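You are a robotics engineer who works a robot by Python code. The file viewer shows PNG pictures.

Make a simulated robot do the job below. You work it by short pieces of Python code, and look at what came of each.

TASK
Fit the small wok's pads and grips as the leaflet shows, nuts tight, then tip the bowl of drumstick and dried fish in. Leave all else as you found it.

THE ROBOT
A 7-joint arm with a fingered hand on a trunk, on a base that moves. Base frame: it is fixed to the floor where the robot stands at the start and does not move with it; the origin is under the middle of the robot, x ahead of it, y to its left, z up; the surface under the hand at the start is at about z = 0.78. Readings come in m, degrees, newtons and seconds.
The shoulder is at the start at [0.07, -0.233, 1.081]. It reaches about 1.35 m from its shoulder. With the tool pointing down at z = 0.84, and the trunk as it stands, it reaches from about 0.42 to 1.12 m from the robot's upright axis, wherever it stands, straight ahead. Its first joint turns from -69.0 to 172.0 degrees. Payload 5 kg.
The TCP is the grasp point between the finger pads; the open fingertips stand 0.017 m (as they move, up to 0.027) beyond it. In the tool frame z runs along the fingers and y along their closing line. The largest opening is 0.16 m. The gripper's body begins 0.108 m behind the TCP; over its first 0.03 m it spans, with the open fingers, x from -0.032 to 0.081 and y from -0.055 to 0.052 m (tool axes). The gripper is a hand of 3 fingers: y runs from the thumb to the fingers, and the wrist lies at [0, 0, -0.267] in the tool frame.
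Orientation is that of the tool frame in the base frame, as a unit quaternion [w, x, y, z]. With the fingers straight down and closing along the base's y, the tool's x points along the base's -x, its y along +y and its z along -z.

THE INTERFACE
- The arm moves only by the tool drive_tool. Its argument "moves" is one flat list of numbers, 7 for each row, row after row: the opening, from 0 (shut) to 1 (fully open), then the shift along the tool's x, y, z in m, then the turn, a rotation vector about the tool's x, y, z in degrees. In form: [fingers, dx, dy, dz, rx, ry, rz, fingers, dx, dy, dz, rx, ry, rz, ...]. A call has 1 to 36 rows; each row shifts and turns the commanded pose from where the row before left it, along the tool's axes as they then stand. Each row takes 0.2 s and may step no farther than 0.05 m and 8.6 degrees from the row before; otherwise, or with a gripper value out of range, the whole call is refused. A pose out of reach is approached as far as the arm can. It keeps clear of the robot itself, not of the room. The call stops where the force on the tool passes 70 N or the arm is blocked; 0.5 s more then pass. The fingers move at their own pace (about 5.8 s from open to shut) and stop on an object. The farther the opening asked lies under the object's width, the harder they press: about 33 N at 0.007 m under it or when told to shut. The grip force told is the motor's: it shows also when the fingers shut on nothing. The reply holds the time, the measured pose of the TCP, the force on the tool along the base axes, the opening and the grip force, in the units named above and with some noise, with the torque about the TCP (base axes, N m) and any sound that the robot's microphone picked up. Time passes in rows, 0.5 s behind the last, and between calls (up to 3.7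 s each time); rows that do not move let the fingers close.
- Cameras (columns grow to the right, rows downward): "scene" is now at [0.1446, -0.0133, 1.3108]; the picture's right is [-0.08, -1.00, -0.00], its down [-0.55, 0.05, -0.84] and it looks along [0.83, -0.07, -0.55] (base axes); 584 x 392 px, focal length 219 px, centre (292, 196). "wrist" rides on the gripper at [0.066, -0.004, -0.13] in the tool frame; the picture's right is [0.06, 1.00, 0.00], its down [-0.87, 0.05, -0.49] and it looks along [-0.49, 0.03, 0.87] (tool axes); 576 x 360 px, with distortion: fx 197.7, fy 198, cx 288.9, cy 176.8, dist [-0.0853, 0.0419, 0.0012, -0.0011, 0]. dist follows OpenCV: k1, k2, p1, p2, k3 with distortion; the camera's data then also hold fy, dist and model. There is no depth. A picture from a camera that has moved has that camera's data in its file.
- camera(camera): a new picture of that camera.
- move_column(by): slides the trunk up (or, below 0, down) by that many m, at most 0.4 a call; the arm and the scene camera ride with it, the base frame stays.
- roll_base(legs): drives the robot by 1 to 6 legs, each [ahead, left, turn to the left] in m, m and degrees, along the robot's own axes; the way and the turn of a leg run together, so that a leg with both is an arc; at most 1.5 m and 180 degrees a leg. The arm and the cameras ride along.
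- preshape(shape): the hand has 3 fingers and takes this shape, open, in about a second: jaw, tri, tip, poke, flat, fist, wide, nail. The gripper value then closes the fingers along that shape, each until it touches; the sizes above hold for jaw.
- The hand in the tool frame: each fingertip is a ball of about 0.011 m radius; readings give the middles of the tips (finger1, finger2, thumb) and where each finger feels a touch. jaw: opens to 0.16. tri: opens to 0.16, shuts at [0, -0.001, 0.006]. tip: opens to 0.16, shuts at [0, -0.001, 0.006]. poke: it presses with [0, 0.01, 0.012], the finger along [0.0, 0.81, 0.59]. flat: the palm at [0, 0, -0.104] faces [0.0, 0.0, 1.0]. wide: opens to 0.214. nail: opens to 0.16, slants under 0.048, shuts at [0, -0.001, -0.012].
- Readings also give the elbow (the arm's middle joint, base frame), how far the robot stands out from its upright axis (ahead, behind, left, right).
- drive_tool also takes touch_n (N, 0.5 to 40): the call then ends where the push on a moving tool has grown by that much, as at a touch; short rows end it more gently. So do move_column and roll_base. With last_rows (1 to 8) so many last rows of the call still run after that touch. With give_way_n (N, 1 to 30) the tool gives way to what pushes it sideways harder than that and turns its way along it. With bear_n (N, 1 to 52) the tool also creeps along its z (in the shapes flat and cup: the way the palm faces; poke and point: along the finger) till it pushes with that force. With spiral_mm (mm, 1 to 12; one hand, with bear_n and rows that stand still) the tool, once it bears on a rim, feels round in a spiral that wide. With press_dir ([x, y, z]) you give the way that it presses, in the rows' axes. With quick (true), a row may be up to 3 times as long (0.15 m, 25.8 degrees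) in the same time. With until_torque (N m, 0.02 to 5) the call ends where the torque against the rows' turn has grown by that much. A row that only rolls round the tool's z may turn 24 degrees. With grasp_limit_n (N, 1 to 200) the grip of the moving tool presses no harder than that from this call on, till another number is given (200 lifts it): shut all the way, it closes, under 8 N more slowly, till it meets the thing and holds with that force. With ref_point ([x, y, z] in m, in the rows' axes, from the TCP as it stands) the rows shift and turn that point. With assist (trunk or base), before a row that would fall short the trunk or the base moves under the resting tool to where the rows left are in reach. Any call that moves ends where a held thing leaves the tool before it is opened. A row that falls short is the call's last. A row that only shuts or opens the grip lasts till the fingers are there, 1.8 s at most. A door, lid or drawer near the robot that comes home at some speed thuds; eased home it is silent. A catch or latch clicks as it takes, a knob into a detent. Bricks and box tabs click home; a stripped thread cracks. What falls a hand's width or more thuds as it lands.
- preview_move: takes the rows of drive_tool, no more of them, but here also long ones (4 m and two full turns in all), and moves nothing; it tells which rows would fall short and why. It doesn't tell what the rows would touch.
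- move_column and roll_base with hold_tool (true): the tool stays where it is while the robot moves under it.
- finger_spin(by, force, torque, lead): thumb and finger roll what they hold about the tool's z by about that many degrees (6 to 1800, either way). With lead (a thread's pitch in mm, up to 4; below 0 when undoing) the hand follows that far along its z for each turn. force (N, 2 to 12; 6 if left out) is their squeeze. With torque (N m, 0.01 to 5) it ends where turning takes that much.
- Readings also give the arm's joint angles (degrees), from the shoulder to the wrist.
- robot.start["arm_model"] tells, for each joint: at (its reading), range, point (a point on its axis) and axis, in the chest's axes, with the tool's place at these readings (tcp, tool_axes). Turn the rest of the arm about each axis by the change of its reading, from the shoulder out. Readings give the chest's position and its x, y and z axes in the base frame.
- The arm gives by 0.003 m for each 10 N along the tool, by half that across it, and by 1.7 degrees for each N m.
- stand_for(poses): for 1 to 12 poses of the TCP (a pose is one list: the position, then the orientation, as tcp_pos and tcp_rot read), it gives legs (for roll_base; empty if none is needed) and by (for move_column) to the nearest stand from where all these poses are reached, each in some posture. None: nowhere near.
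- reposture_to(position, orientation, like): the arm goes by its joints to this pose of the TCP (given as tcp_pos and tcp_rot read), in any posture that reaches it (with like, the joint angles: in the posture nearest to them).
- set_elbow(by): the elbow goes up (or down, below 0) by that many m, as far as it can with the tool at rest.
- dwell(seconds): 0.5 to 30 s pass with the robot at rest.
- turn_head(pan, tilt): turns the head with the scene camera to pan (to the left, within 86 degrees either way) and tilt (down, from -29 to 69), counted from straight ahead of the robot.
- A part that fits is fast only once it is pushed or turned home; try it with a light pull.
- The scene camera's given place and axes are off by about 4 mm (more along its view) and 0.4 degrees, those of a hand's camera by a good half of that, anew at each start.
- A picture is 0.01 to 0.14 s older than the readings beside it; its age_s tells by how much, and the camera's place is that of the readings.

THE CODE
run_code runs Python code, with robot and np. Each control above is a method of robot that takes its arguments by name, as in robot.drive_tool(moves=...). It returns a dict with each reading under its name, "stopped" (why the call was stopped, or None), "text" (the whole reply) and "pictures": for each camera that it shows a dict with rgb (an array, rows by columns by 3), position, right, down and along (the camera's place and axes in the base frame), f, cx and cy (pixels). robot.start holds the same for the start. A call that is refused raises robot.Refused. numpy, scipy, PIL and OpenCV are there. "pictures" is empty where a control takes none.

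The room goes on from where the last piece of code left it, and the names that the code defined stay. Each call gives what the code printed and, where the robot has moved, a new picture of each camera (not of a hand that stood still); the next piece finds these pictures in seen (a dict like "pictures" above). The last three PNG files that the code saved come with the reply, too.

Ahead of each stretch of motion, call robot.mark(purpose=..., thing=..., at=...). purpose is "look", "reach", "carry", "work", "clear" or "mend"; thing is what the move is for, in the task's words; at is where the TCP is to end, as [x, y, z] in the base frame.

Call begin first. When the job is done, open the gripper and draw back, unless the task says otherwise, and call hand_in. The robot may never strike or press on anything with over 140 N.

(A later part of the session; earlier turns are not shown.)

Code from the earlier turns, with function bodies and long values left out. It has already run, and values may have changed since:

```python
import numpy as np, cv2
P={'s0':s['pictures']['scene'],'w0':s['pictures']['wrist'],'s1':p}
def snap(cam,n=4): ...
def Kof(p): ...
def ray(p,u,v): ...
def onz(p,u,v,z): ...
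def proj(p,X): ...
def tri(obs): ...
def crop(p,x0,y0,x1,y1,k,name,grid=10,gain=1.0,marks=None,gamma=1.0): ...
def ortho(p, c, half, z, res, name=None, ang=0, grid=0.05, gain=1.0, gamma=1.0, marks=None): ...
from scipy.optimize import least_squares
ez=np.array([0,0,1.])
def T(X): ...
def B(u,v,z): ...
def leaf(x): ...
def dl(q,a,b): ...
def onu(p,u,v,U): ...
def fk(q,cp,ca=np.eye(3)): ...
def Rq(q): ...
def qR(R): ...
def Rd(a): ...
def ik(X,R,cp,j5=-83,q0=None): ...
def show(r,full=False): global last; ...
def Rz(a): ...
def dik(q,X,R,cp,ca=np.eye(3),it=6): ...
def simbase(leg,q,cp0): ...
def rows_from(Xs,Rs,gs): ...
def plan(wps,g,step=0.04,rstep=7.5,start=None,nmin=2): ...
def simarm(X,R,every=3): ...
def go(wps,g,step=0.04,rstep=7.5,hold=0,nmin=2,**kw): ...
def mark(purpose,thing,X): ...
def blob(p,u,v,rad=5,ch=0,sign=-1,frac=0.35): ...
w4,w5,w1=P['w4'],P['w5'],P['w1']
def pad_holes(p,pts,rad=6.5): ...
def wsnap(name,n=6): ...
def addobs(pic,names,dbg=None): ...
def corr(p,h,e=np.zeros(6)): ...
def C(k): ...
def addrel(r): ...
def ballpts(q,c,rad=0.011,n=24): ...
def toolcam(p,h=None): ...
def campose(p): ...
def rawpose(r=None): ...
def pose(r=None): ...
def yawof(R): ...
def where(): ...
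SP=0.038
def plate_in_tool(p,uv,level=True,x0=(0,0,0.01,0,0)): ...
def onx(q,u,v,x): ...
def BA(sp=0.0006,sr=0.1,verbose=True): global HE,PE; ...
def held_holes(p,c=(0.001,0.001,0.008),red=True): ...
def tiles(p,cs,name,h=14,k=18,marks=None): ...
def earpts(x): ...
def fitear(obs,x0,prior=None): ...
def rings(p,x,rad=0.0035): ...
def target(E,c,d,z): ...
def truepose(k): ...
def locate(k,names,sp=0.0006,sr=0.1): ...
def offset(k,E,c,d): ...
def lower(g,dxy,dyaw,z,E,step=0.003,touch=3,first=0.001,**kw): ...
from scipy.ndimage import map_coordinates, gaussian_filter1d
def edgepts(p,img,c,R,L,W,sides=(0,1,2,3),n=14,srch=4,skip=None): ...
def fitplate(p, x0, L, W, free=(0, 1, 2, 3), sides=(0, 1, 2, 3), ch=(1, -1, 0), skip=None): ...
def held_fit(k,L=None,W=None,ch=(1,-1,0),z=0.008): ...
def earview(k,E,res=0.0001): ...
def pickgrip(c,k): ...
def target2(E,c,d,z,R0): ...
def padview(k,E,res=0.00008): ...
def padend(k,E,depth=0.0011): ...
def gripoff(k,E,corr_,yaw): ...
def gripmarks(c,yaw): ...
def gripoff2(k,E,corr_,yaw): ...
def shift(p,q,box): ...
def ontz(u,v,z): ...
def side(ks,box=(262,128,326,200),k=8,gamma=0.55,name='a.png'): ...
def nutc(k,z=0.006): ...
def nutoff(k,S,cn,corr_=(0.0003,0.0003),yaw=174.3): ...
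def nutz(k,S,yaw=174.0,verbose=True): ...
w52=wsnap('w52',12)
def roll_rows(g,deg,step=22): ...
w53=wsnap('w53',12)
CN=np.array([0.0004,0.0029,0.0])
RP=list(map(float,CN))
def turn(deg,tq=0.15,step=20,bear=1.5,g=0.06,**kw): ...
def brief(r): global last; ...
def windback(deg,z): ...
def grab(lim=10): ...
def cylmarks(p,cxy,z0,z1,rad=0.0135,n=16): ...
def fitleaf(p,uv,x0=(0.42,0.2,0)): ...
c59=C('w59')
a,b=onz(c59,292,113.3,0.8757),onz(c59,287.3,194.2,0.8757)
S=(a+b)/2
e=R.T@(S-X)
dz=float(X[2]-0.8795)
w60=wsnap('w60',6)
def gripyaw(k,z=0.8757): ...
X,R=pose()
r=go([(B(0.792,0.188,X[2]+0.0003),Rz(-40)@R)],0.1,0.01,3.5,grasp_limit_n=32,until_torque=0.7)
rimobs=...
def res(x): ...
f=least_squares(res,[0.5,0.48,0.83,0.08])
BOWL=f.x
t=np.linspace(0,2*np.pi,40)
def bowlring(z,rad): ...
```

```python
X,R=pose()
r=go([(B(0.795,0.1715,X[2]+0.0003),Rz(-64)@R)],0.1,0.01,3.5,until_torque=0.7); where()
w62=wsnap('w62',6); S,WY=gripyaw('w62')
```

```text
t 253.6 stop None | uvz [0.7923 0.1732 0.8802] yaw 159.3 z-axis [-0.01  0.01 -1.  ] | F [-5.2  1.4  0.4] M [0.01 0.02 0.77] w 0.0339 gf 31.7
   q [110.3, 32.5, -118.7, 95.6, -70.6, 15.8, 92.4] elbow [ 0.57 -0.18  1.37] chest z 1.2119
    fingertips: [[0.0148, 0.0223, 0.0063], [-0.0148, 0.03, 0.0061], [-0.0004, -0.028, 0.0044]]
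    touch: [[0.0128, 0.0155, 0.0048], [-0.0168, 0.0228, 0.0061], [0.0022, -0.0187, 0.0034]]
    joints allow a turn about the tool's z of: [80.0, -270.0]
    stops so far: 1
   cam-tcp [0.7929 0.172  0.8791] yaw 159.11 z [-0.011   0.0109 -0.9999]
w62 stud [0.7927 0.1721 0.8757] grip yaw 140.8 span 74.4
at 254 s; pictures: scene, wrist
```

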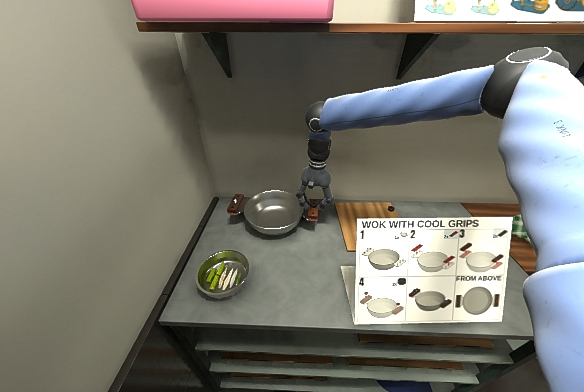

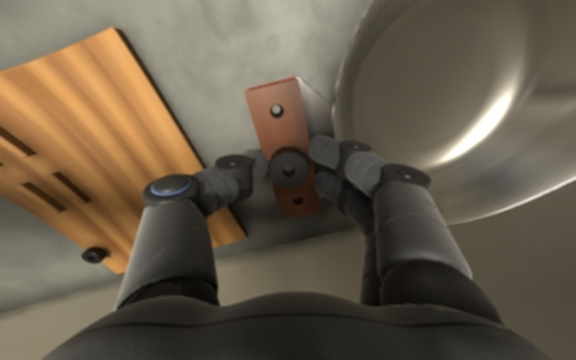

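```python
X,R=pose()
r=robot.drive_tool(moves=[0.36,0,0,-0.0005,0,0,-1.5, 0.36,0,0,-0.0005,0,0,0, 0.36,0,0,0,0,0,0]); show(r)
R=Rd(174.7); G=B(0.7895,0.1725,0.912)-R@CN
mark('reach','first nut',np.r_[G[:2],0.898])
X,R0=pose(); r=go([(X+[0,0,0.015],R0),(G,R)],0.30,0.012,5,hold=1); where()
w63=wsnap('w63',12); S,WY=gripyaw('w63'); nutz('w63',S,WY); crop(w63,215,65,365,215,7,'a.png',gamma=0.7)
```

```text
t 255.1 stop None | uvz [0.7947 0.1731 0.8808] yaw 159.1 z-axis [-0.005  0.007 -1.   ] | F [-0.3 -0.9  0.2] M [0.   0.   0.03] w 0.0565 gf 0.1
   q [110.5, 32.4, -118.6, 95.6, -70.9, 15.5, 92.6] elbow [ 0.57 -0.18  1.37] chest z 1.2119
    fingertips: [[0.0146, 0.0353, 0.0065], [-0.015, 0.0407, 0.0056], [-0.0001, -0.0401, 0.0038]]
    joints allow a turn about the tool's z of: [80.0, -270.0]
    stops so far: 1
t 257.3 stop None | uvz [0.7888 0.1673 0.9133] yaw 174.9 z-axis [ 0.002  0.007 -1.   ] | F [0.2 0.2 0.7] M [-0.01 -0.01 -0.01] w 0.0473 gf 0.1
   q [113.7, 32.8, -119.6, 97.2, -71.1, 17.3, 77.5] elbow [ 0.56 -0.18  1.39] chest z 1.2107
    fingertips: [[0.015, 0.0337, 0.0069], [-0.0151, 0.0344, 0.0064], [-0.0001, -0.0356, 0.0048]]
    joints allow a turn about the tool's z of: [90.0, -260.0]
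    stops so far: 1
   cam-tcp [0.7888 0.1676 0.9125] yaw 174.85 z [-0.0002  0.0062 -1.    ]
w63 stud [0.7879 0.1727 0.8757] grip yaw 174.7 span 76.0
w63 stud [0.788  0.1728 0.875 ] nut top over grip mm 18.0
at 257 s; pictures: scene, wrist, a.png
```

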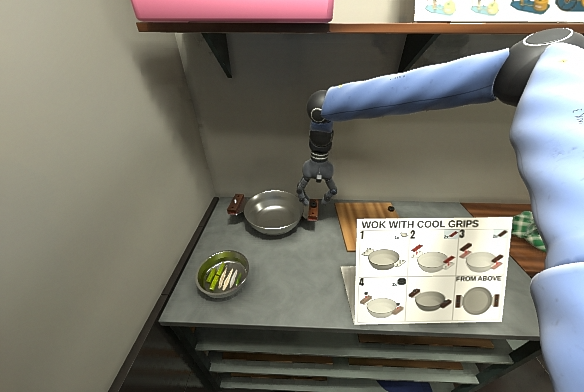

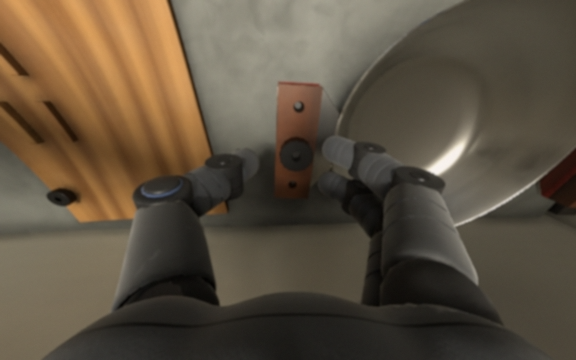

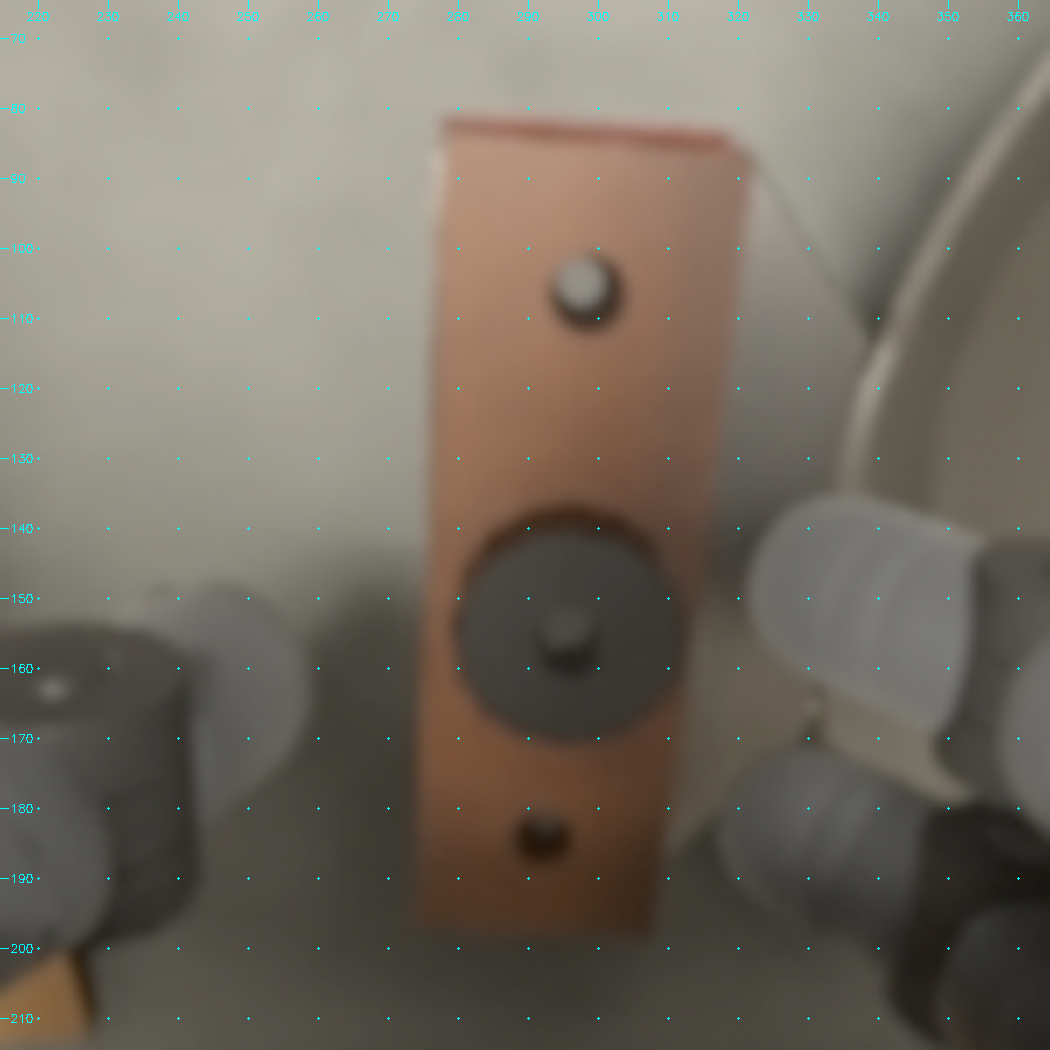

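```python
SN=S.copy(); X,R=pose(); e=R.T@(SN-X)-CN
r=robot.drive_tool(moves=[0.24,float(e[0]),float(e[1]),0,-0.3,0,0]+roll_rows(0.24,-180,22)+[0.24,0,0,0,0,0,0]*2,ref_point=RP); brief(r); where()
w64=wsnap('w64',10); S2,_=gripyaw('w64'); X,R=pose(); e=R.T@(S2-X)-CN; print(e)
crop(w64,215,65,365,215,6,'a.png',gamma=0.7)
```

```text
t 260.2 [0.7887 0.1782 0.9137] axis [0.7888 0.1753] yaw 354.8 F [-0.4 -0.1  0.1] Mz -0.01 w 0.0374 gf 0.0 j7 -95.3 el [ 0.54 -0.12  1.48] | 
   cam-tcp [0.7887 0.1782 0.9137] yaw 354.76 z [ 0.0039  0.0118 -0.9999]
w64 stud [0.7879 0.1734 0.8757] grip yaw 354.7 span 75.7
[-0.0008  0.0024  0.0379]
at 260 s; pictures: scene, wrist, a.png
```

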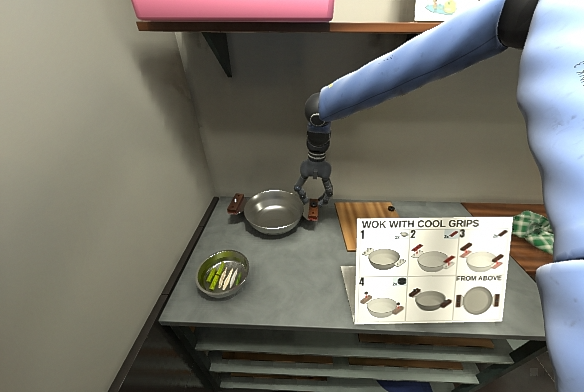

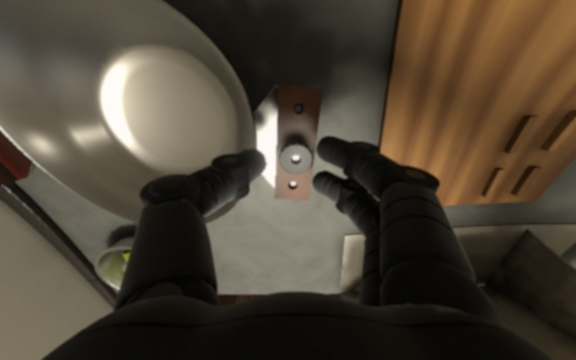

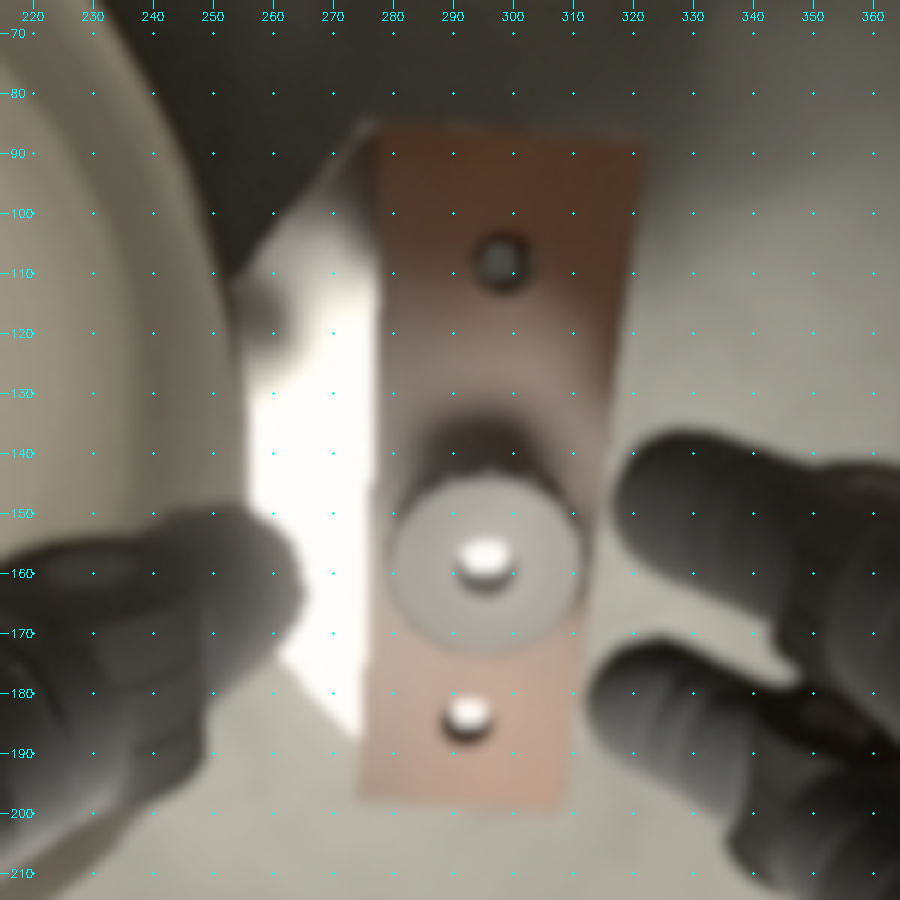

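```python
R=Rd(354.7); G=S2-R@CN; G[2]=0.898
mark('work','first nut',G)
r=go([(G,R)],0.2,0.008,hold=2); where()
r=robot.drive_tool(moves=[0.05,0,0,0,0,0,0]*3,grasp_limit_n=14); show(r); where()
w65=wsnap('w65',8)
r=robot.drive_tool(moves=[0.05,0,0,0,0,0,3.5]*7+[0.05,0,0,0,0,0,0]*2,ref_point=RP,until_torque=0.3); show(r); where()
w66=wsnap('w66',8); side(['w64','w65','w66'])
```

```text
t 261.1 stop None | uvz [0.7882 0.1782 0.8983] yaw 354.9 z-axis [ 0.  0. -1.] | F [-0.3  0.2 -0.4] M [-0.02  0.04  0.01] w 0.0314 gf 0.1
   q [121.4, 26.3, -135.2, 98.7, -56.6, 22.8, -96.6] elbow [ 0.55 -0.13  1.46] chest z 1.2098
    mean force: [-0.29, -0.24, -0.43]
    fingertips: [[0.0143, 0.0266, 0.0059], [-0.0151, 0.0264, 0.0063], [-0.0001, -0.0271, 0.0048]]
    joints allow a turn about the tool's z of: [270.0, -80.0]
    stops so far: 1
   cam-tcp [0.7898 0.1774 0.8961] yaw 354.78 z [ 0.0043 -0.0021 -1.    ]
t 262.5 stop None | uvz [0.7889 0.1779 0.8968] yaw 354.9 z-axis [ 0.001 -0.002 -1.   ] | F [ 0.9  1.9 -0.3] M [-0.03 -0.01  0.02] w 0.0175 gf 14.5
   q [121.4, 26.2, -135.3, 98.6, -56.5, 22.8, -96.6] elbow [ 0.55 -0.13  1.46] chest z 1.2098
    mean force: [0.09, -0.15, 0.27]
    fingertips: [[0.0142, 0.0197, 0.0056], [-0.0147, 0.0196, 0.0053], [0.0002, -0.0188, 0.0055]]
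    touch: [[0.0078, 0.0155, 0.0057], [-0.0083, 0.0156, 0.0061], [0.0003, -0.0103, 0.0057]]
    joints allow a turn about the tool's z of: [270.0, -80.0]
    stops so far: 1
   cam-tcp [0.7882 0.1769 0.8962] yaw 354.84 z [ 0.0034 -0.003  -1.    ]
t 264.4 stop None | uvz [0.7893 0.1739 0.8973] yaw 330.7 z-axis [-0.002  0.002 -1.   ] | F [-0.3  3.3  0.2] M [-0.02 -0.04  0.01] w 0.0177 gf 14.1
   q [115.4, 30.5, -124.8, 97.2, -66.3, 18.8, -76.3] elbow [ 0.56 -0.16  1.41] chest z 1.2109
    mean force: [2.24, 2.98, 0.12]
    fingertips: [[0.0145, 0.0181, 0.0058], [-0.0148, 0.0189, 0.0061], [0.0, -0.0203, 0.0048]]
    touch: [[0.0081, 0.014, 0.0065], [-0.0087, 0.0145, 0.0064], [-0.0007, -0.0112, 0.0049]]
    joints allow a turn about the tool's z of: [250.0, -100.0]
    stops so far: 1
   cam-tcp [0.7895 0.175  0.8964] yaw 330.48 z [ 0.0005  0.0025 -1.    ]
at 264 s; pictures: scene, wrist, a.png
```

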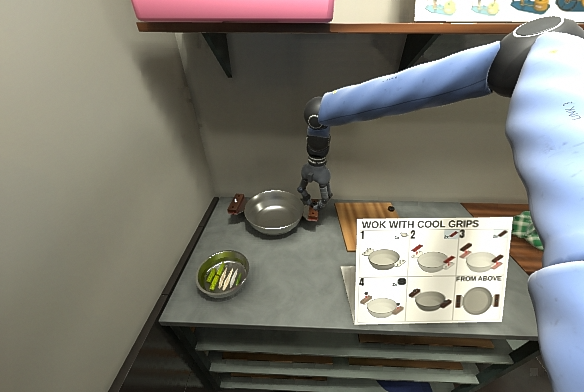

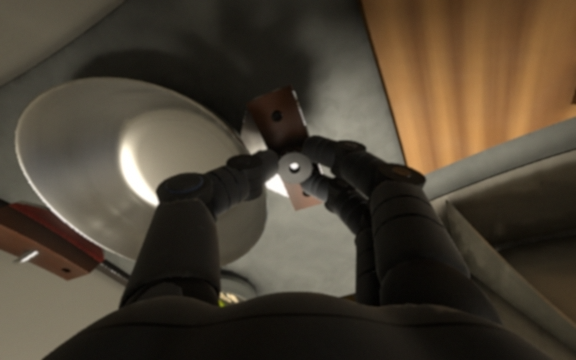

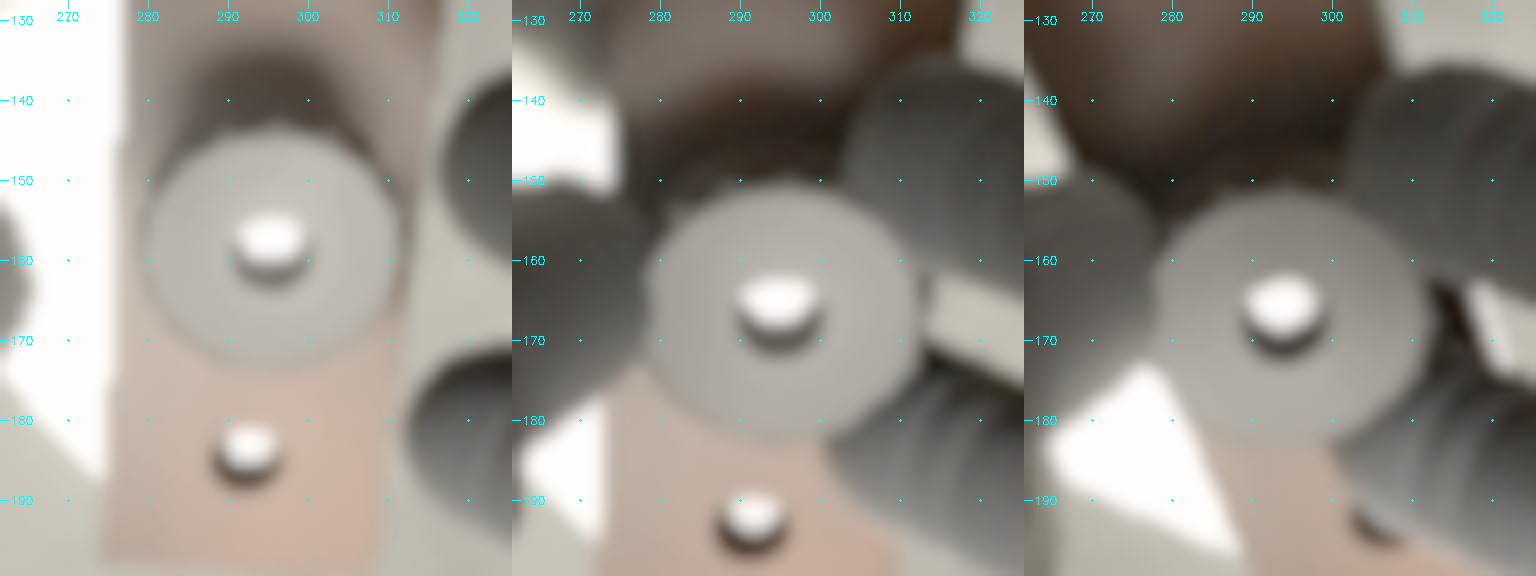

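```python
CN=np.array([0.0,0.0034,0.0]); RP=list(map(float,CN))
def turn(deg,tq=0.12,step=8,g=0.05,pitch=0.00125,shift=(0,0),**kw):
    n=int(np.ceil(deg/step))+1; w=np.ones(n); w[0]=w[-1]=0.5; w*=deg/w.sum(); rows=[[g,0,0,float(a/360*pitch),0,0,float(a)] for a in w]
    X,R=pose(); sh=R.T@B(shift[0],shift[1],0); rows[0][1]=float(sh[0]); rows[0][2]=float(sh[1])
    r=robot.drive_tool(moves=[x for q in rows for x in q],ref_point=RP,until_torque=tq,**kw); brief(r); print('     tips',r['fingertips'],'touch',r.get('touch')); return r
r=turn(150,shift=(0.0003,0.0006))
w67=wsnap('w67',8); nutz('w67',SN,174.7); side(['w65','w66','w67'])
```

```text
t 268.9 [0.7872 0.1664 0.8972] axis [0.7872 0.1698] yaw 180.1 F [-0.1  1.3  0.8] Mz 0.02 w 0.018 gf 9.9 j7 72.4 el [ 0.56 -0.18  1.38] | 
     tips [[0.015, 0.0198, 0.006], [-0.014, 0.0195, 0.0062], [-0.0002, -0.0201, 0.0052]] touch [[0.0074, 0.0149, 0.0062], [-0.0092, 0.0154, 0.0064], [-0.0014, -0.0095, 0.0048]]
w67 stud [0.7887 0.1702 0.875 ] nut top over grip mm 18.1
at 269 s; pictures: scene, wrist, a.png
```

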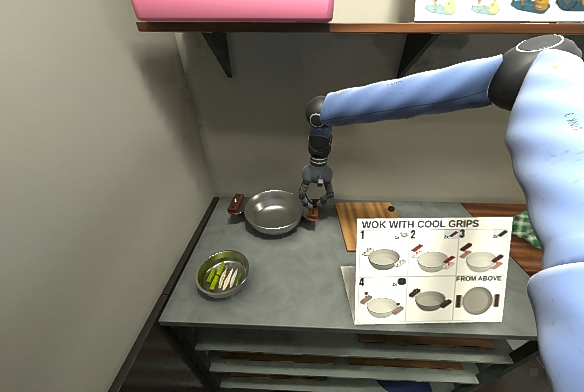

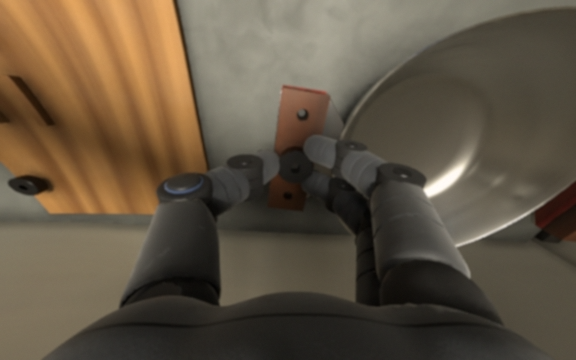

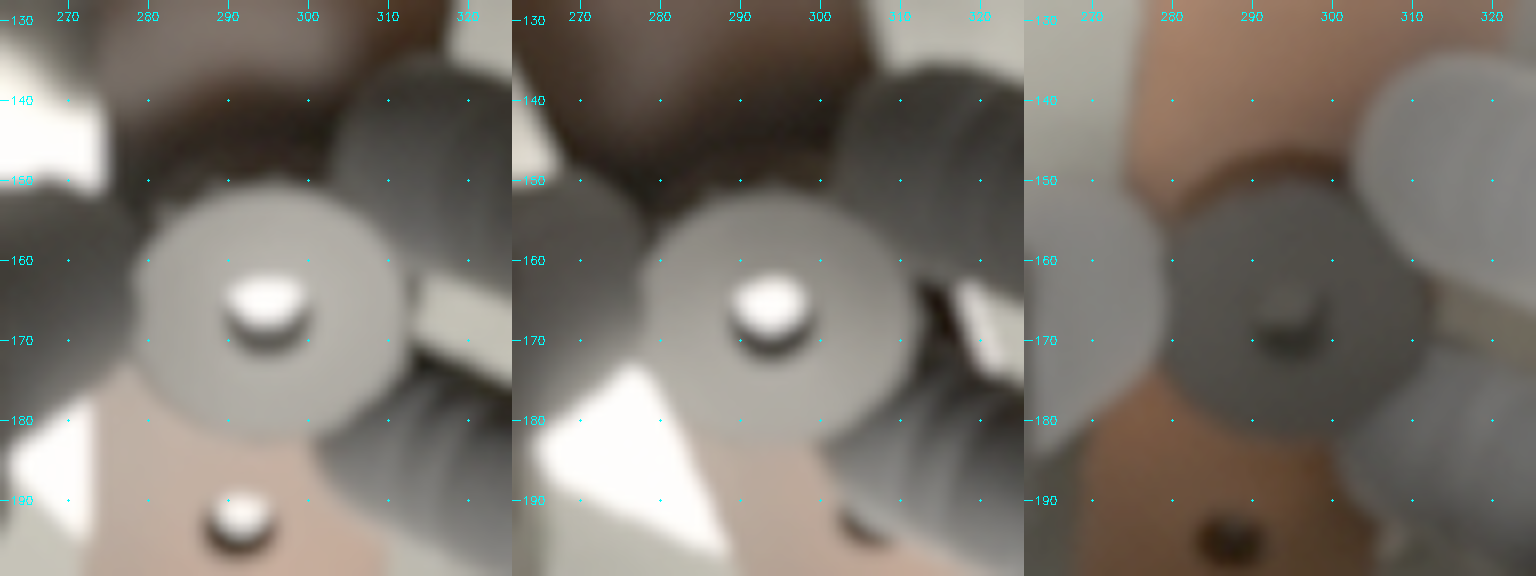

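```python
NI=[0]
def holes_at(k,S,wy,z=0.8757):
    p=C(k);X,R=truepose(k);d=Rd(wy)[:,0]; d=d if d@R[:,0]>0 else -d;H=[]
    u,v=proj(p,np.r_[S[:2],z]+SP*d)[0];o=blob(p,u,v,rad=9,ch=[1,0,-1]);o=blob(p,*o[1:],rad=8,ch=[1,0,-1]);return onz(*o,z)-SP*d
def rehold(yaw,z,wy,lim=14):
    X,R=pose(); S=X+R@CN; deg=(yaw-yawof(R))%360
    r=robot.drive_tool(moves=[0.22,0,0,-0.0005,0,0,0, 0.22,0,0,-0.001,0,0,0, 0.22,0,0,-0.004,0,0,0, 0.22,0,0,-0.003,0,0,0]); brief(r)
    assert r.get('touch') is None and r['gripper_force']<1 and pose()[0][2]>0.9, 'not clear'
    r=robot.drive_tool(moves=roll_rows(0.22,-deg,22),ref_point=RP,until_torque=0.2); brief(r)
    assert not r['stopped']
    NI[0]+=1;k='r%d'%NI[0]; wsnap(k,8); S=holes_at(k,S,wy); print('   stud',T(S))
    R=Rd(yaw); G=S-R@CN; G[2]=z
    rows,_,_=plan([(G,R)],0.2,0.005,nmin=3); r=robot.drive_tool(moves=[float(x) for x in rows.ravel()]+[0.2,0,0,0,0,0,0]); brief(r)
    r=robot.drive_tool(moves=[0.05,0,0,0,0,0,0]*2,grasp_limit_n=lim); brief(r); print('     tips',r['fingertips'],'touch',r.get('touch'))
    wsnap(k+'g',8); return k
r=turn(72,shift=(0,0.001))
if not r['stopped']:
    k=rehold(354.7,0.8975,174.7); side(['w65',k,k+'g'])
```

```text
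t 271.7 [0.7854 0.1712 0.8963] axis [0.7886 0.1723] yaw 108.2 F [-1.   0.  -0.3] Mz 0.04 w 0.018 gf 9.7 j7 144.7 el [ 0.56 -0.18  1.38] | 
     tips [[0.0146, 0.02, 0.0063], [-0.0157, 0.0195, 0.0058], [0.0003, -0.0203, 0.005]] touch [[0.0089, 0.0139, 0.0065], [-0.0088, 0.0138, 0.0061], [-0.0021, -0.0105, 0.0045]]
t 273.8 [0.7844 0.1728 0.9058] axis [0.7876 0.1739] yaw 108.2 F [ 0.2 -0.4  0.1] Mz -0.02 w 0.0341 gf 0.0 j7 144.7 el [ 0.56 -0.18  1.38] | 
t 276.8 [0.7878 0.1761 0.9061] axis [0.7875 0.1727] yaw 355.1 F [ 0.2 -0.5 -0.1] Mz -0.03 w 0.0346 gf 0.1 j7 -93.3 el [ 0.53 -0.1   1.5 ] | 
   stud [0.7882 0.1725 0.8757]
t 278.0 [0.7878 0.1769 0.8985] axis [0.7874 0.1735] yaw 354.4 F [ 0.6  0.3 -0.4] Mz 0.02 w 0.0323 gf 0.1 j7 -95.9 el [ 0.55 -0.13  1.47] | 
t 279.0 [0.7868 0.1765 0.8962] axis [0.7865 0.1731] yaw 354.4 F [-0.2 -0.9  0.1] Mz -0.05 w 0.0212 gf 14.2 j7 -95.8 el [ 0.54 -0.12  1.46] | 
     tips [[0.0154, 0.021, 0.0051], [-0.0151, 0.0186, 0.0051], [0.0003, -0.0181, 0.0039]] touch [[0.0109, 0.0139, 0.0054], [-0.0099, 0.0119, 0.0054], [-0.0007, -0.0102, 0.0033]]
at 279 s; pictures: scene, wrist, a.png
```

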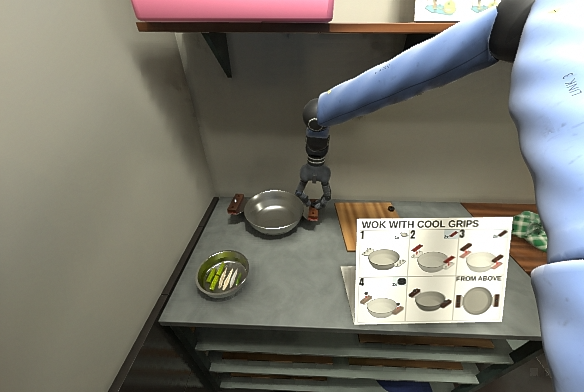

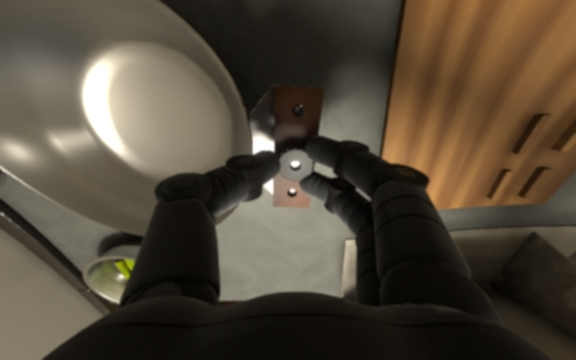

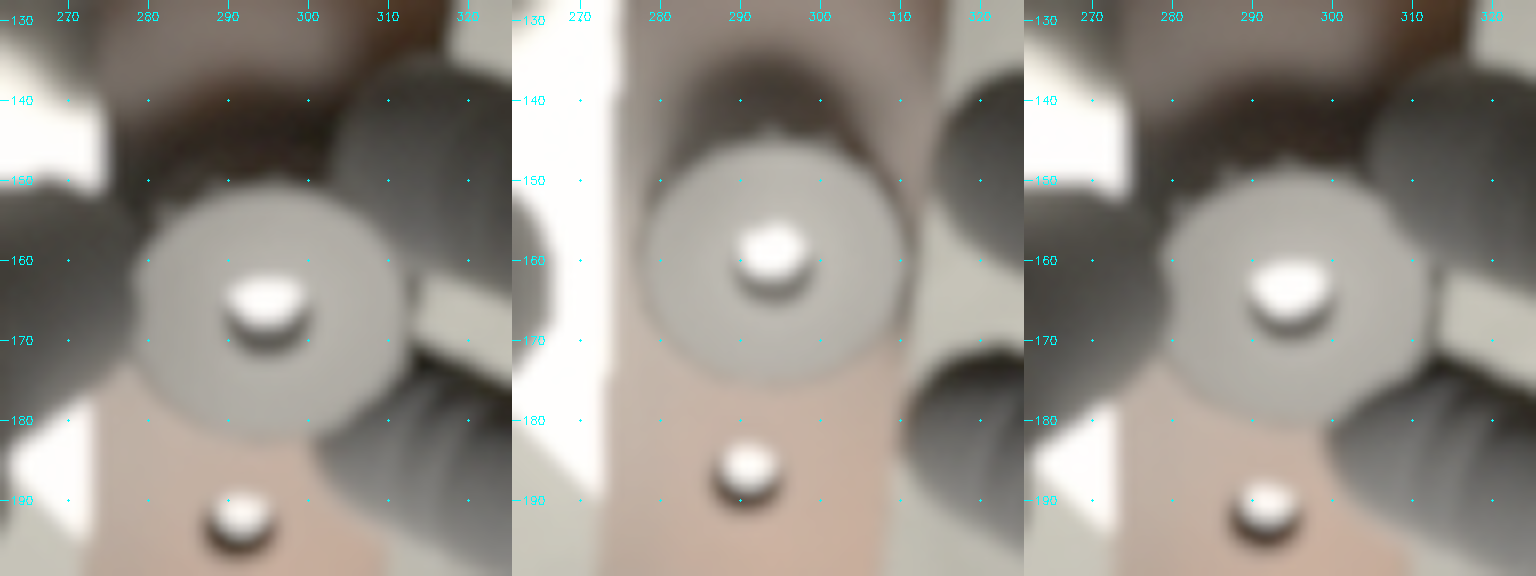

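```python
ks=[k]
for i in range(2):
    r=turn(246)
    if r['stopped']: break
    k=rehold(354.7,0.8975,174.7); ks.append(k)
side([x+'g' for x in ks]); side(ks,name='b.png')
```

```text
t 285.8 [0.785  0.172  0.8957] axis [0.7882 0.1731] yaw 108.2 F [-0.5 -5.1 -0.5] Mz 0.02 w 0.0197 gf 14.1 j7 144.0 el [ 0.57 -0.18  1.37] | 
     tips [[0.0158, 0.0192, 0.0045], [-0.0147, 0.0182, 0.0062], [0.0002, -0.0196, 0.0039]] touch [[0.0112, 0.0121, 0.0049], [-0.0099, 0.0123, 0.0057], [-0.0009, -0.0109, 0.0038]]
t 288.3 [0.785  0.1712 0.9058] axis [0.7882 0.1723] yaw 108.2 F [ 0.1 -0.6  0. ] Mz -0.01 w 0.036 gf 0.0 j7 144.8 el [ 0.56 -0.17  1.39] | 
t 291.4 [0.7897 0.1774 0.9069] axis [0.7894 0.174 ] yaw 354.9 F [-0.3  0.  -0.2] Mz 0.01 w 0.034 gf 0.0 j7 -93.2 el [ 0.53 -0.1   1.5 ] | 
   stud [0.7882 0.1734 0.8757]
t 292.6 [0.7876 0.1768 0.8968] axis [0.7873 0.1734] yaw 354.7 F [-0.9 -0.2  0.9] Mz -0.01 w 0.0313 gf 0.0 j7 -96.1 el [ 0.55 -0.13  1.46] | 
t 293.7 [0.7877 0.1769 0.8965] axis [0.7873 0.1736] yaw 354.7 F [0.1 0.1 0. ] Mz 0.01 w 0.0173 gf 13.9 j7 -96.1 el [ 0.55 -0.13  1.46] | 
     tips [[0.0153, 0.0191, 0.0062], [-0.0156, 0.0182, 0.006], [-0.0001, -0.0203, 0.004]] touch [[0.0099, 0.0115, 0.0062], [-0.0097, 0.0106, 0.006], [0.0, -0.0107, 0.0035]]
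t 300.7 [0.783  0.1704 0.8962] axis [0.7862 0.1715] yaw 108.6 F [-0.3 -1.4 -0.8] Mz 0.02 w 0.0159 gf 13.8 j7 143.7 el [ 0.57 -0.18  1.37] | 
     tips [[0.0153, 0.0191, 0.0062], [-0.0153, 0.0188, 0.0064], [0.0005, -0.0195, 0.0059]] touch [[0.0104, 0.0122, 0.0052], [-0.0106, 0.0122, 0.0055], [-0.0004, -0.0111, 0.0066]]
t 302.8 [0.7834 0.1714 0.9065] axis [0.7867 0.1724] yaw 108.6 F [-0.  -0.3 -0.1] Mz -0.03 w 0.0344 gf 0.0 j7 143.6 el [ 0.57 -0.18  1.37] | 
t 305.8 [0.7887 0.1748 0.9071] axis [0.7884 0.1714] yaw 354.5 F [ 0.4  0.1 -0.6] Mz 0.04 w 0.0343 gf 0.0 j7 -93.2 el [ 0.53 -0.1   1.5 ] | 
   stud [0.7859 0.1733 0.8757]
t 306.9 [0.7853 0.1782 0.8961] axis [0.785  0.1748] yaw 354.5 F [-0.8  0.   0.1] Mz -0.02 w 0.0322 gf 0.1 j7 -95.4 el [ 0.54 -0.13  1.46] | 
t 308.2 [0.7852 0.1775 0.8958] axis [0.7848 0.1741] yaw 354.5 F [-0.1 -2.   0.6] Mz 0.0 w 0.0221 gf 13.9 j7 -95.4 el [ 0.54 -0.13  1.46] | 
     tips [[0.0144, 0.022, 0.0062], [-0.0155, 0.0196, 0.0048], [-0.0001, -0.0181, 0.0028]] touch [[0.0108, 0.0153, 0.0073], [-0.008, 0.0145, 0.0052], [0.0011, -0.0091, 0.0021]]
at 308 s; pictures: scene, wrist, a.png, b.png
```

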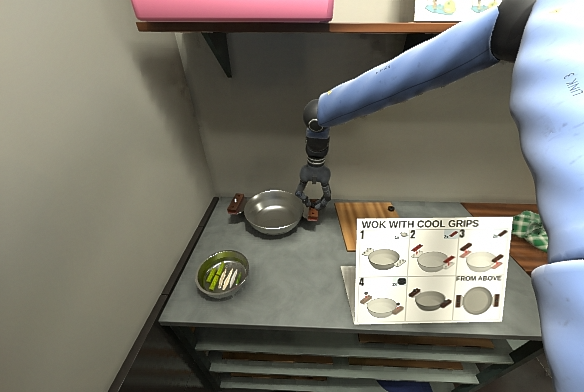

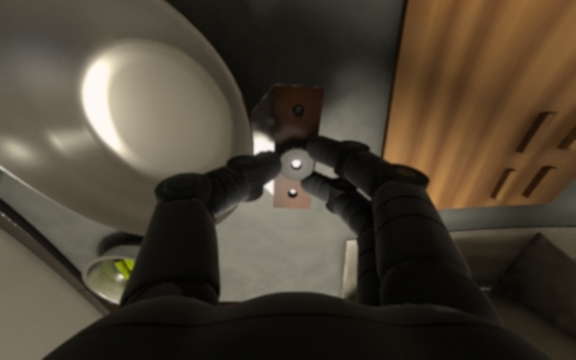

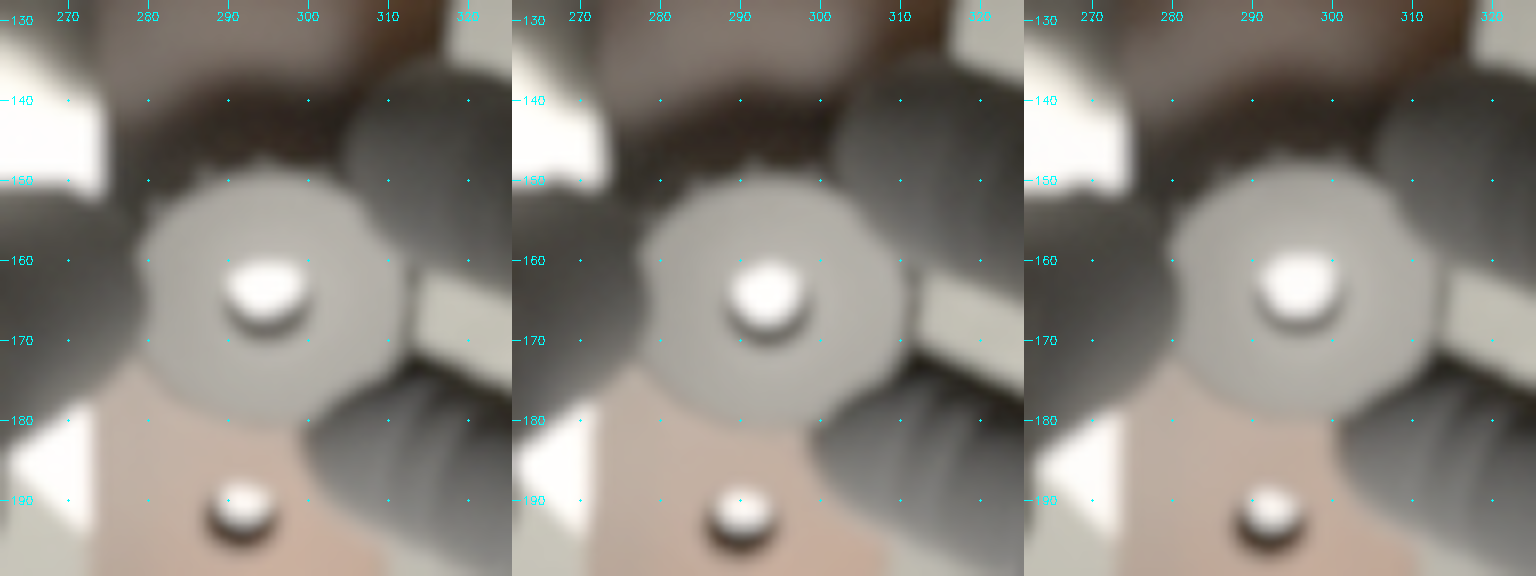

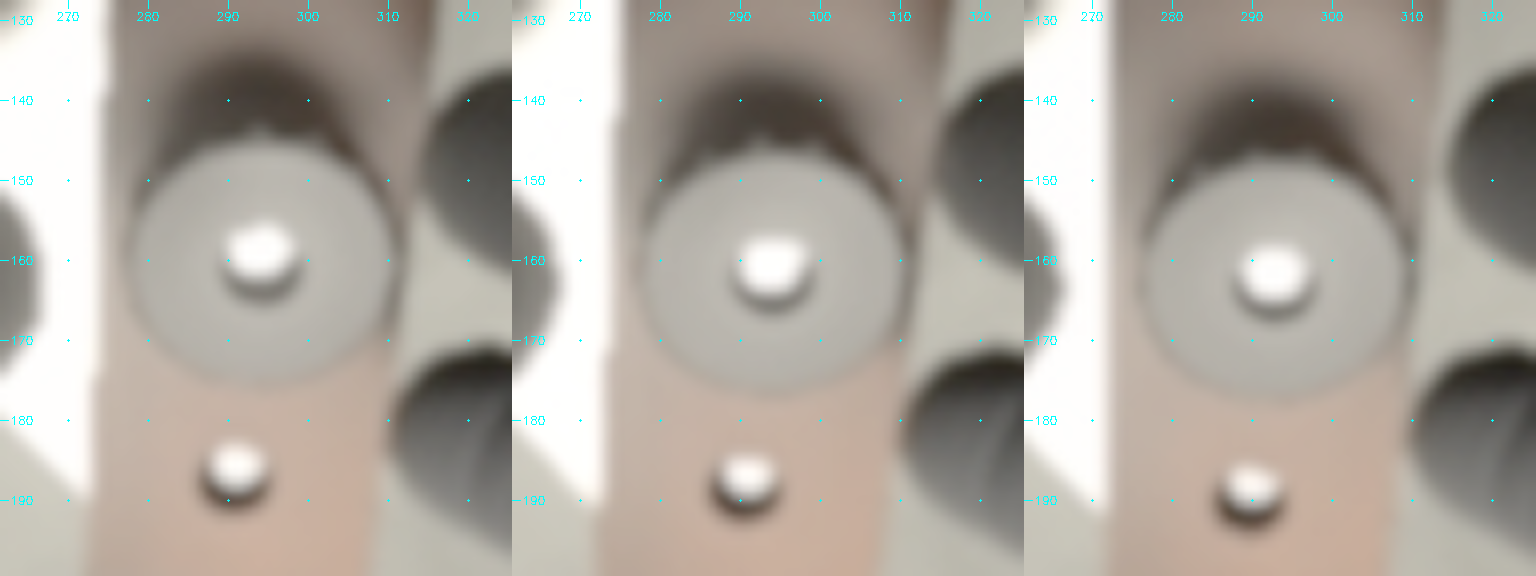

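```python
def nutz2(k,wy=174.7):
    p=C(k);X,R=truepose(k);S=holes_at(k,X+R@CN,wy);d=Rd(wy)[:,0]; d=d if d@R[:,0]>0 else -d;y=np.cross(d,ez)
    img=p['rgb'].astype(float).sum(2);zs=np.arange(0.878,0.905,0.0001);t=np.radians(np.linspace(-30,25,15))
    pr=[map_coordinates(img,proj(p,np.r_[S[:2],z]+0.0135*(np.cos(t)[:,None]*d+np.sin(t)[:,None]*y))[:,::-1].T,order=1).mean() for z in zs]
    return round((zs[np.abs(gaussian_filter1d(pr,15,order=1,mode='nearest')).argmax()]-0.8757)*1e3,1)
print([(k,nutz2(k)) for k in ['w64','w65','r1','r1g','r2','r2g','r3','r3g']],nutz2('w53',179.8),nutz2('w54',179.8))
ks=[]
for i in range(2):
    r=turn(246,shift=(0.0005,-0.001) if i==0 else (0,0))
    if r['stopped']: break
    k=rehold(354.7,0.8972,174.7); ks.append(k); print('HEIGHT',nutz2(k),nutz2(k+'g'))
if ks: side(['r3']+ks)
```

```text
[('w64', np.float64(20.0)), ('w65', np.float64(18.9)), ('r1', np.float64(18.6)), ('r1g', np.float64(18.2)), ('r2', np.float64(17.7)), ('r2g', np.float64(17.7)), ('r3', np.float64(16.6)), ('r3g', np.float64(16.0))] 18.5 17.7
t 310.9 [0.7879 0.1748 0.8956] axis [0.7847 0.1739] yaw 285.7 F [ 0.5 -0.9  0.4] Mz 0.02 w 0.0194 gf 14.1 j7 -32.5 el [ 0.57 -0.17  1.39] | stopped in row 10: the torque grew by the amount asked; the commanded pose is now the meas
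     tips [[0.0149, 0.0211, 0.0052], [-0.0141, 0.0185, 0.0045], [0.0003, -0.0193, 0.0035]] touch [[0.0093, 0.0157, 0.0067], [-0.0082, 0.0142, 0.0052], [0.0026, -0.0097, 0.0038]]
at 311 s; pictures: scene, wrist
```

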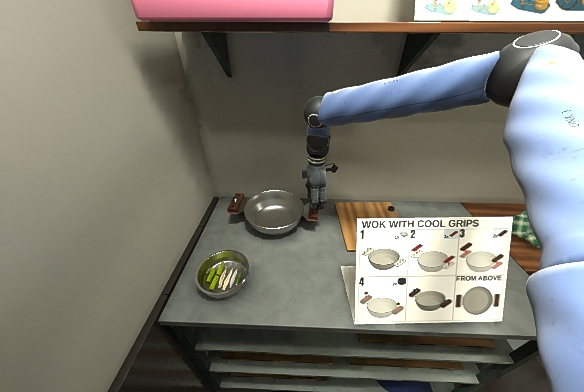

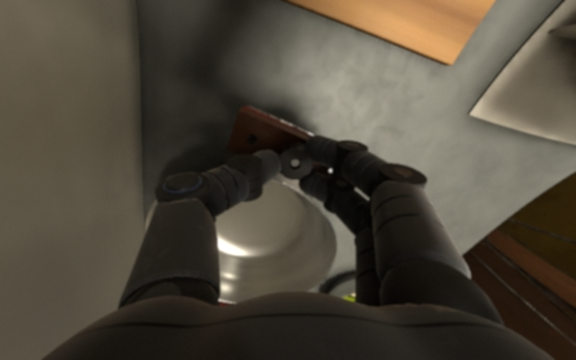

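```python
w68=wsnap('w68',8)
r=robot.drive_tool(moves=[0.05,0,0,0,0,0,3]*6+[0.05,0,0,0,0,0,0]*2,ref_point=RP,until_torque=0.2); show(r); where()
w69=wsnap('w69',8); side(['w68','w69'],box=(245,115,345,205))
```

```text
t 312.1 stop stopped in row 4: the torque grew by the amount asked; the commanded pose is now the measured one | uvz [0.788  0.1749 0.8968] yaw 279.4 z-axis [-0.003 -0.001 -1.   ] | F [ 1.1  0.  -0.1] M [-0.07 -0.01  0.13] w 0.0181 gf 14.0
   q [112.6, 31.9, -119.8, 96.8, -70.6, 16.6, -26.5] elbow [ 0.56 -0.18  1.38] chest z 1.2103
    fingertips: [[0.0152, 0.021, 0.0065], [-0.015, 0.0177, 0.0057], [0.0003, -0.0183, 0.0036]]
    touch: [[0.0096, 0.0159, 0.0076], [-0.0079, 0.014, 0.0057], [0.0024, -0.0087, 0.0045]]
    joints allow a turn about the tool's z of: [200.0, -150.0]
    stops so far: 1
    stopped in row 4: the torque grew by the amount asked; the commanded pose is now the measured one
   cam-tcp [0.7886 0.175  0.8965] yaw 279.35 z [ 0.0002 -0.0012 -1.    ]
at 312 s; pictures: scene, wrist, a.png
```

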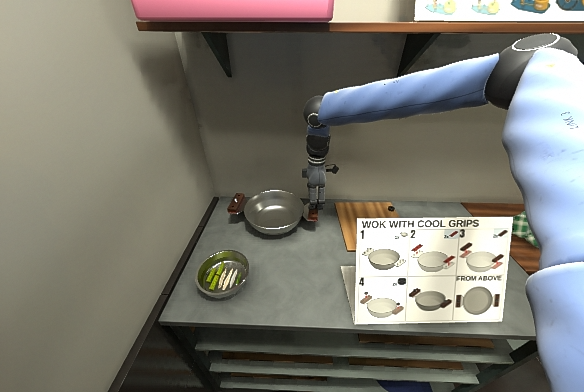

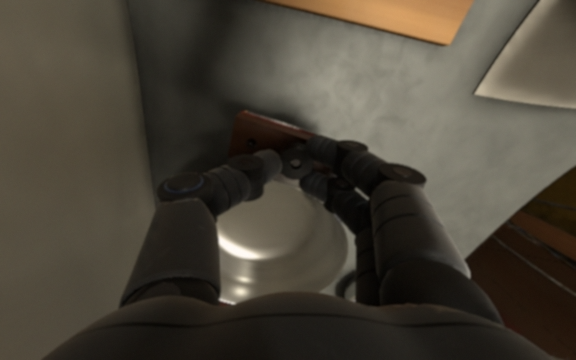

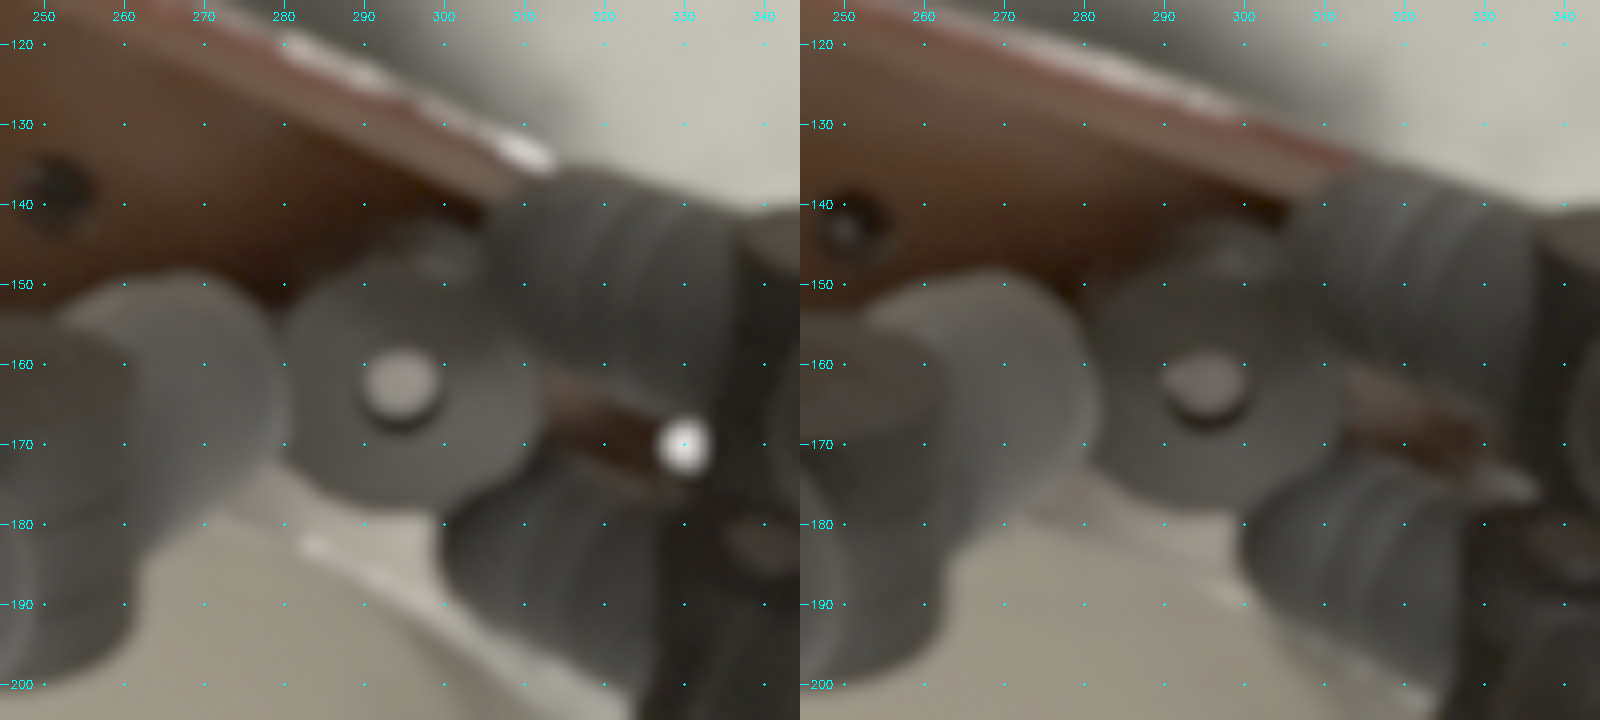

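```python
r=robot.drive_tool(moves=[0.05,0,0,0,0,0,-1.5],ref_point=RP)
k=rehold(358,0.8972,174.7); print('HEIGHT',nutz2(k),nutz2(k+'g'))
r=robot.drive_tool(moves=[0.05,0,0,0,0,0,3]*7+[0.05,0,0,0,0,0,0]*2,ref_point=RP,until_torque=0.2); show(r); where()
w70=wsnap('w70',8); side([k,k+'g','w70'])
```

```text
t 314.8 [0.7891 0.1745 0.9039] axis [0.7858 0.1739] yaw 280.8 F [0.4 0.5 0.7] Mz -0.01 w 0.0371 gf 0.1 j7 -28.1 el [ 0.57 -0.17  1.39] | 
t 316.3 [0.7855 0.176  0.9037] axis [0.7854 0.1726] yaw 357.9 F [ 0.6  0.4 -0.8] Mz -0.03 w 0.0371 gf 0.0 j7 -102.9 el [ 0.56 -0.16  1.42] | 
   stud [0.7851 0.1728 0.8757]
t 317.3 [0.7843 0.1757 0.8988] axis [0.7842 0.1723] yaw 357.8 F [ 0.   0.  -0.2] Mz -0.01 w 0.0321 gf 0.1 j7 -102.7 el [ 0.56 -0.16  1.41] | 
t 318.4 [0.7843 0.1755 0.8986] axis [0.7842 0.1721] yaw 357.8 F [-0.2 -0.7  0. ] Mz 0.01 w 0.0178 gf 14.2 j7 -102.7 el [ 0.56 -0.16  1.41] | 
     tips [[0.0147, 0.0192, 0.0049], [-0.0153, 0.02, 0.0058], [-0.0008, -0.0195, 0.0036]] touch [[0.0098, 0.0136, 0.0064], [-0.0103, 0.0131, 0.0051], [0.0008, -0.0105, 0.0054]]
HEIGHT 15.1 15.3
t 321.4 stop stopped in row 7: the torque grew by the amount asked; the commanded pose is now the measured one | uvz [0.7854 0.1759 0.8985] yaw 341.4 z-axis [-0.007  0.005 -1.   ] | F [ 0.3 -1.5  1.9] M [-0.02  0.01  0.2 ] w 0.0182 gf 14.1
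   q [114.9, 30.9, -123.3, 97.4, -67.6, 18.5, -87.3] elbow [ 0.56 -0.17  1.4 ] chest z 1.2094
    fingertips: [[0.0141, 0.0173, 0.0059], [-0.0153, 0.02, 0.0058], [-0.0008, -0.0195, 0.0036]]
    touch: [[0.0088, 0.0134, 0.006], [-0.0089, 0.0144, 0.0066], [0.0, -0.0098, 0.0051]]
    joints allow a turn about the tool's z of: [260.0, -90.0]
    stops so far: 1
    stopped in row 7: the torque grew by the amount asked; the commanded pose is now the measured one
   cam-tcp [0.7865 0.1761 0.8971] yaw 341.28 z [-0.0036  0.0038 -1.    ]
at 321 s; pictures: scene, wrist, a.png
```

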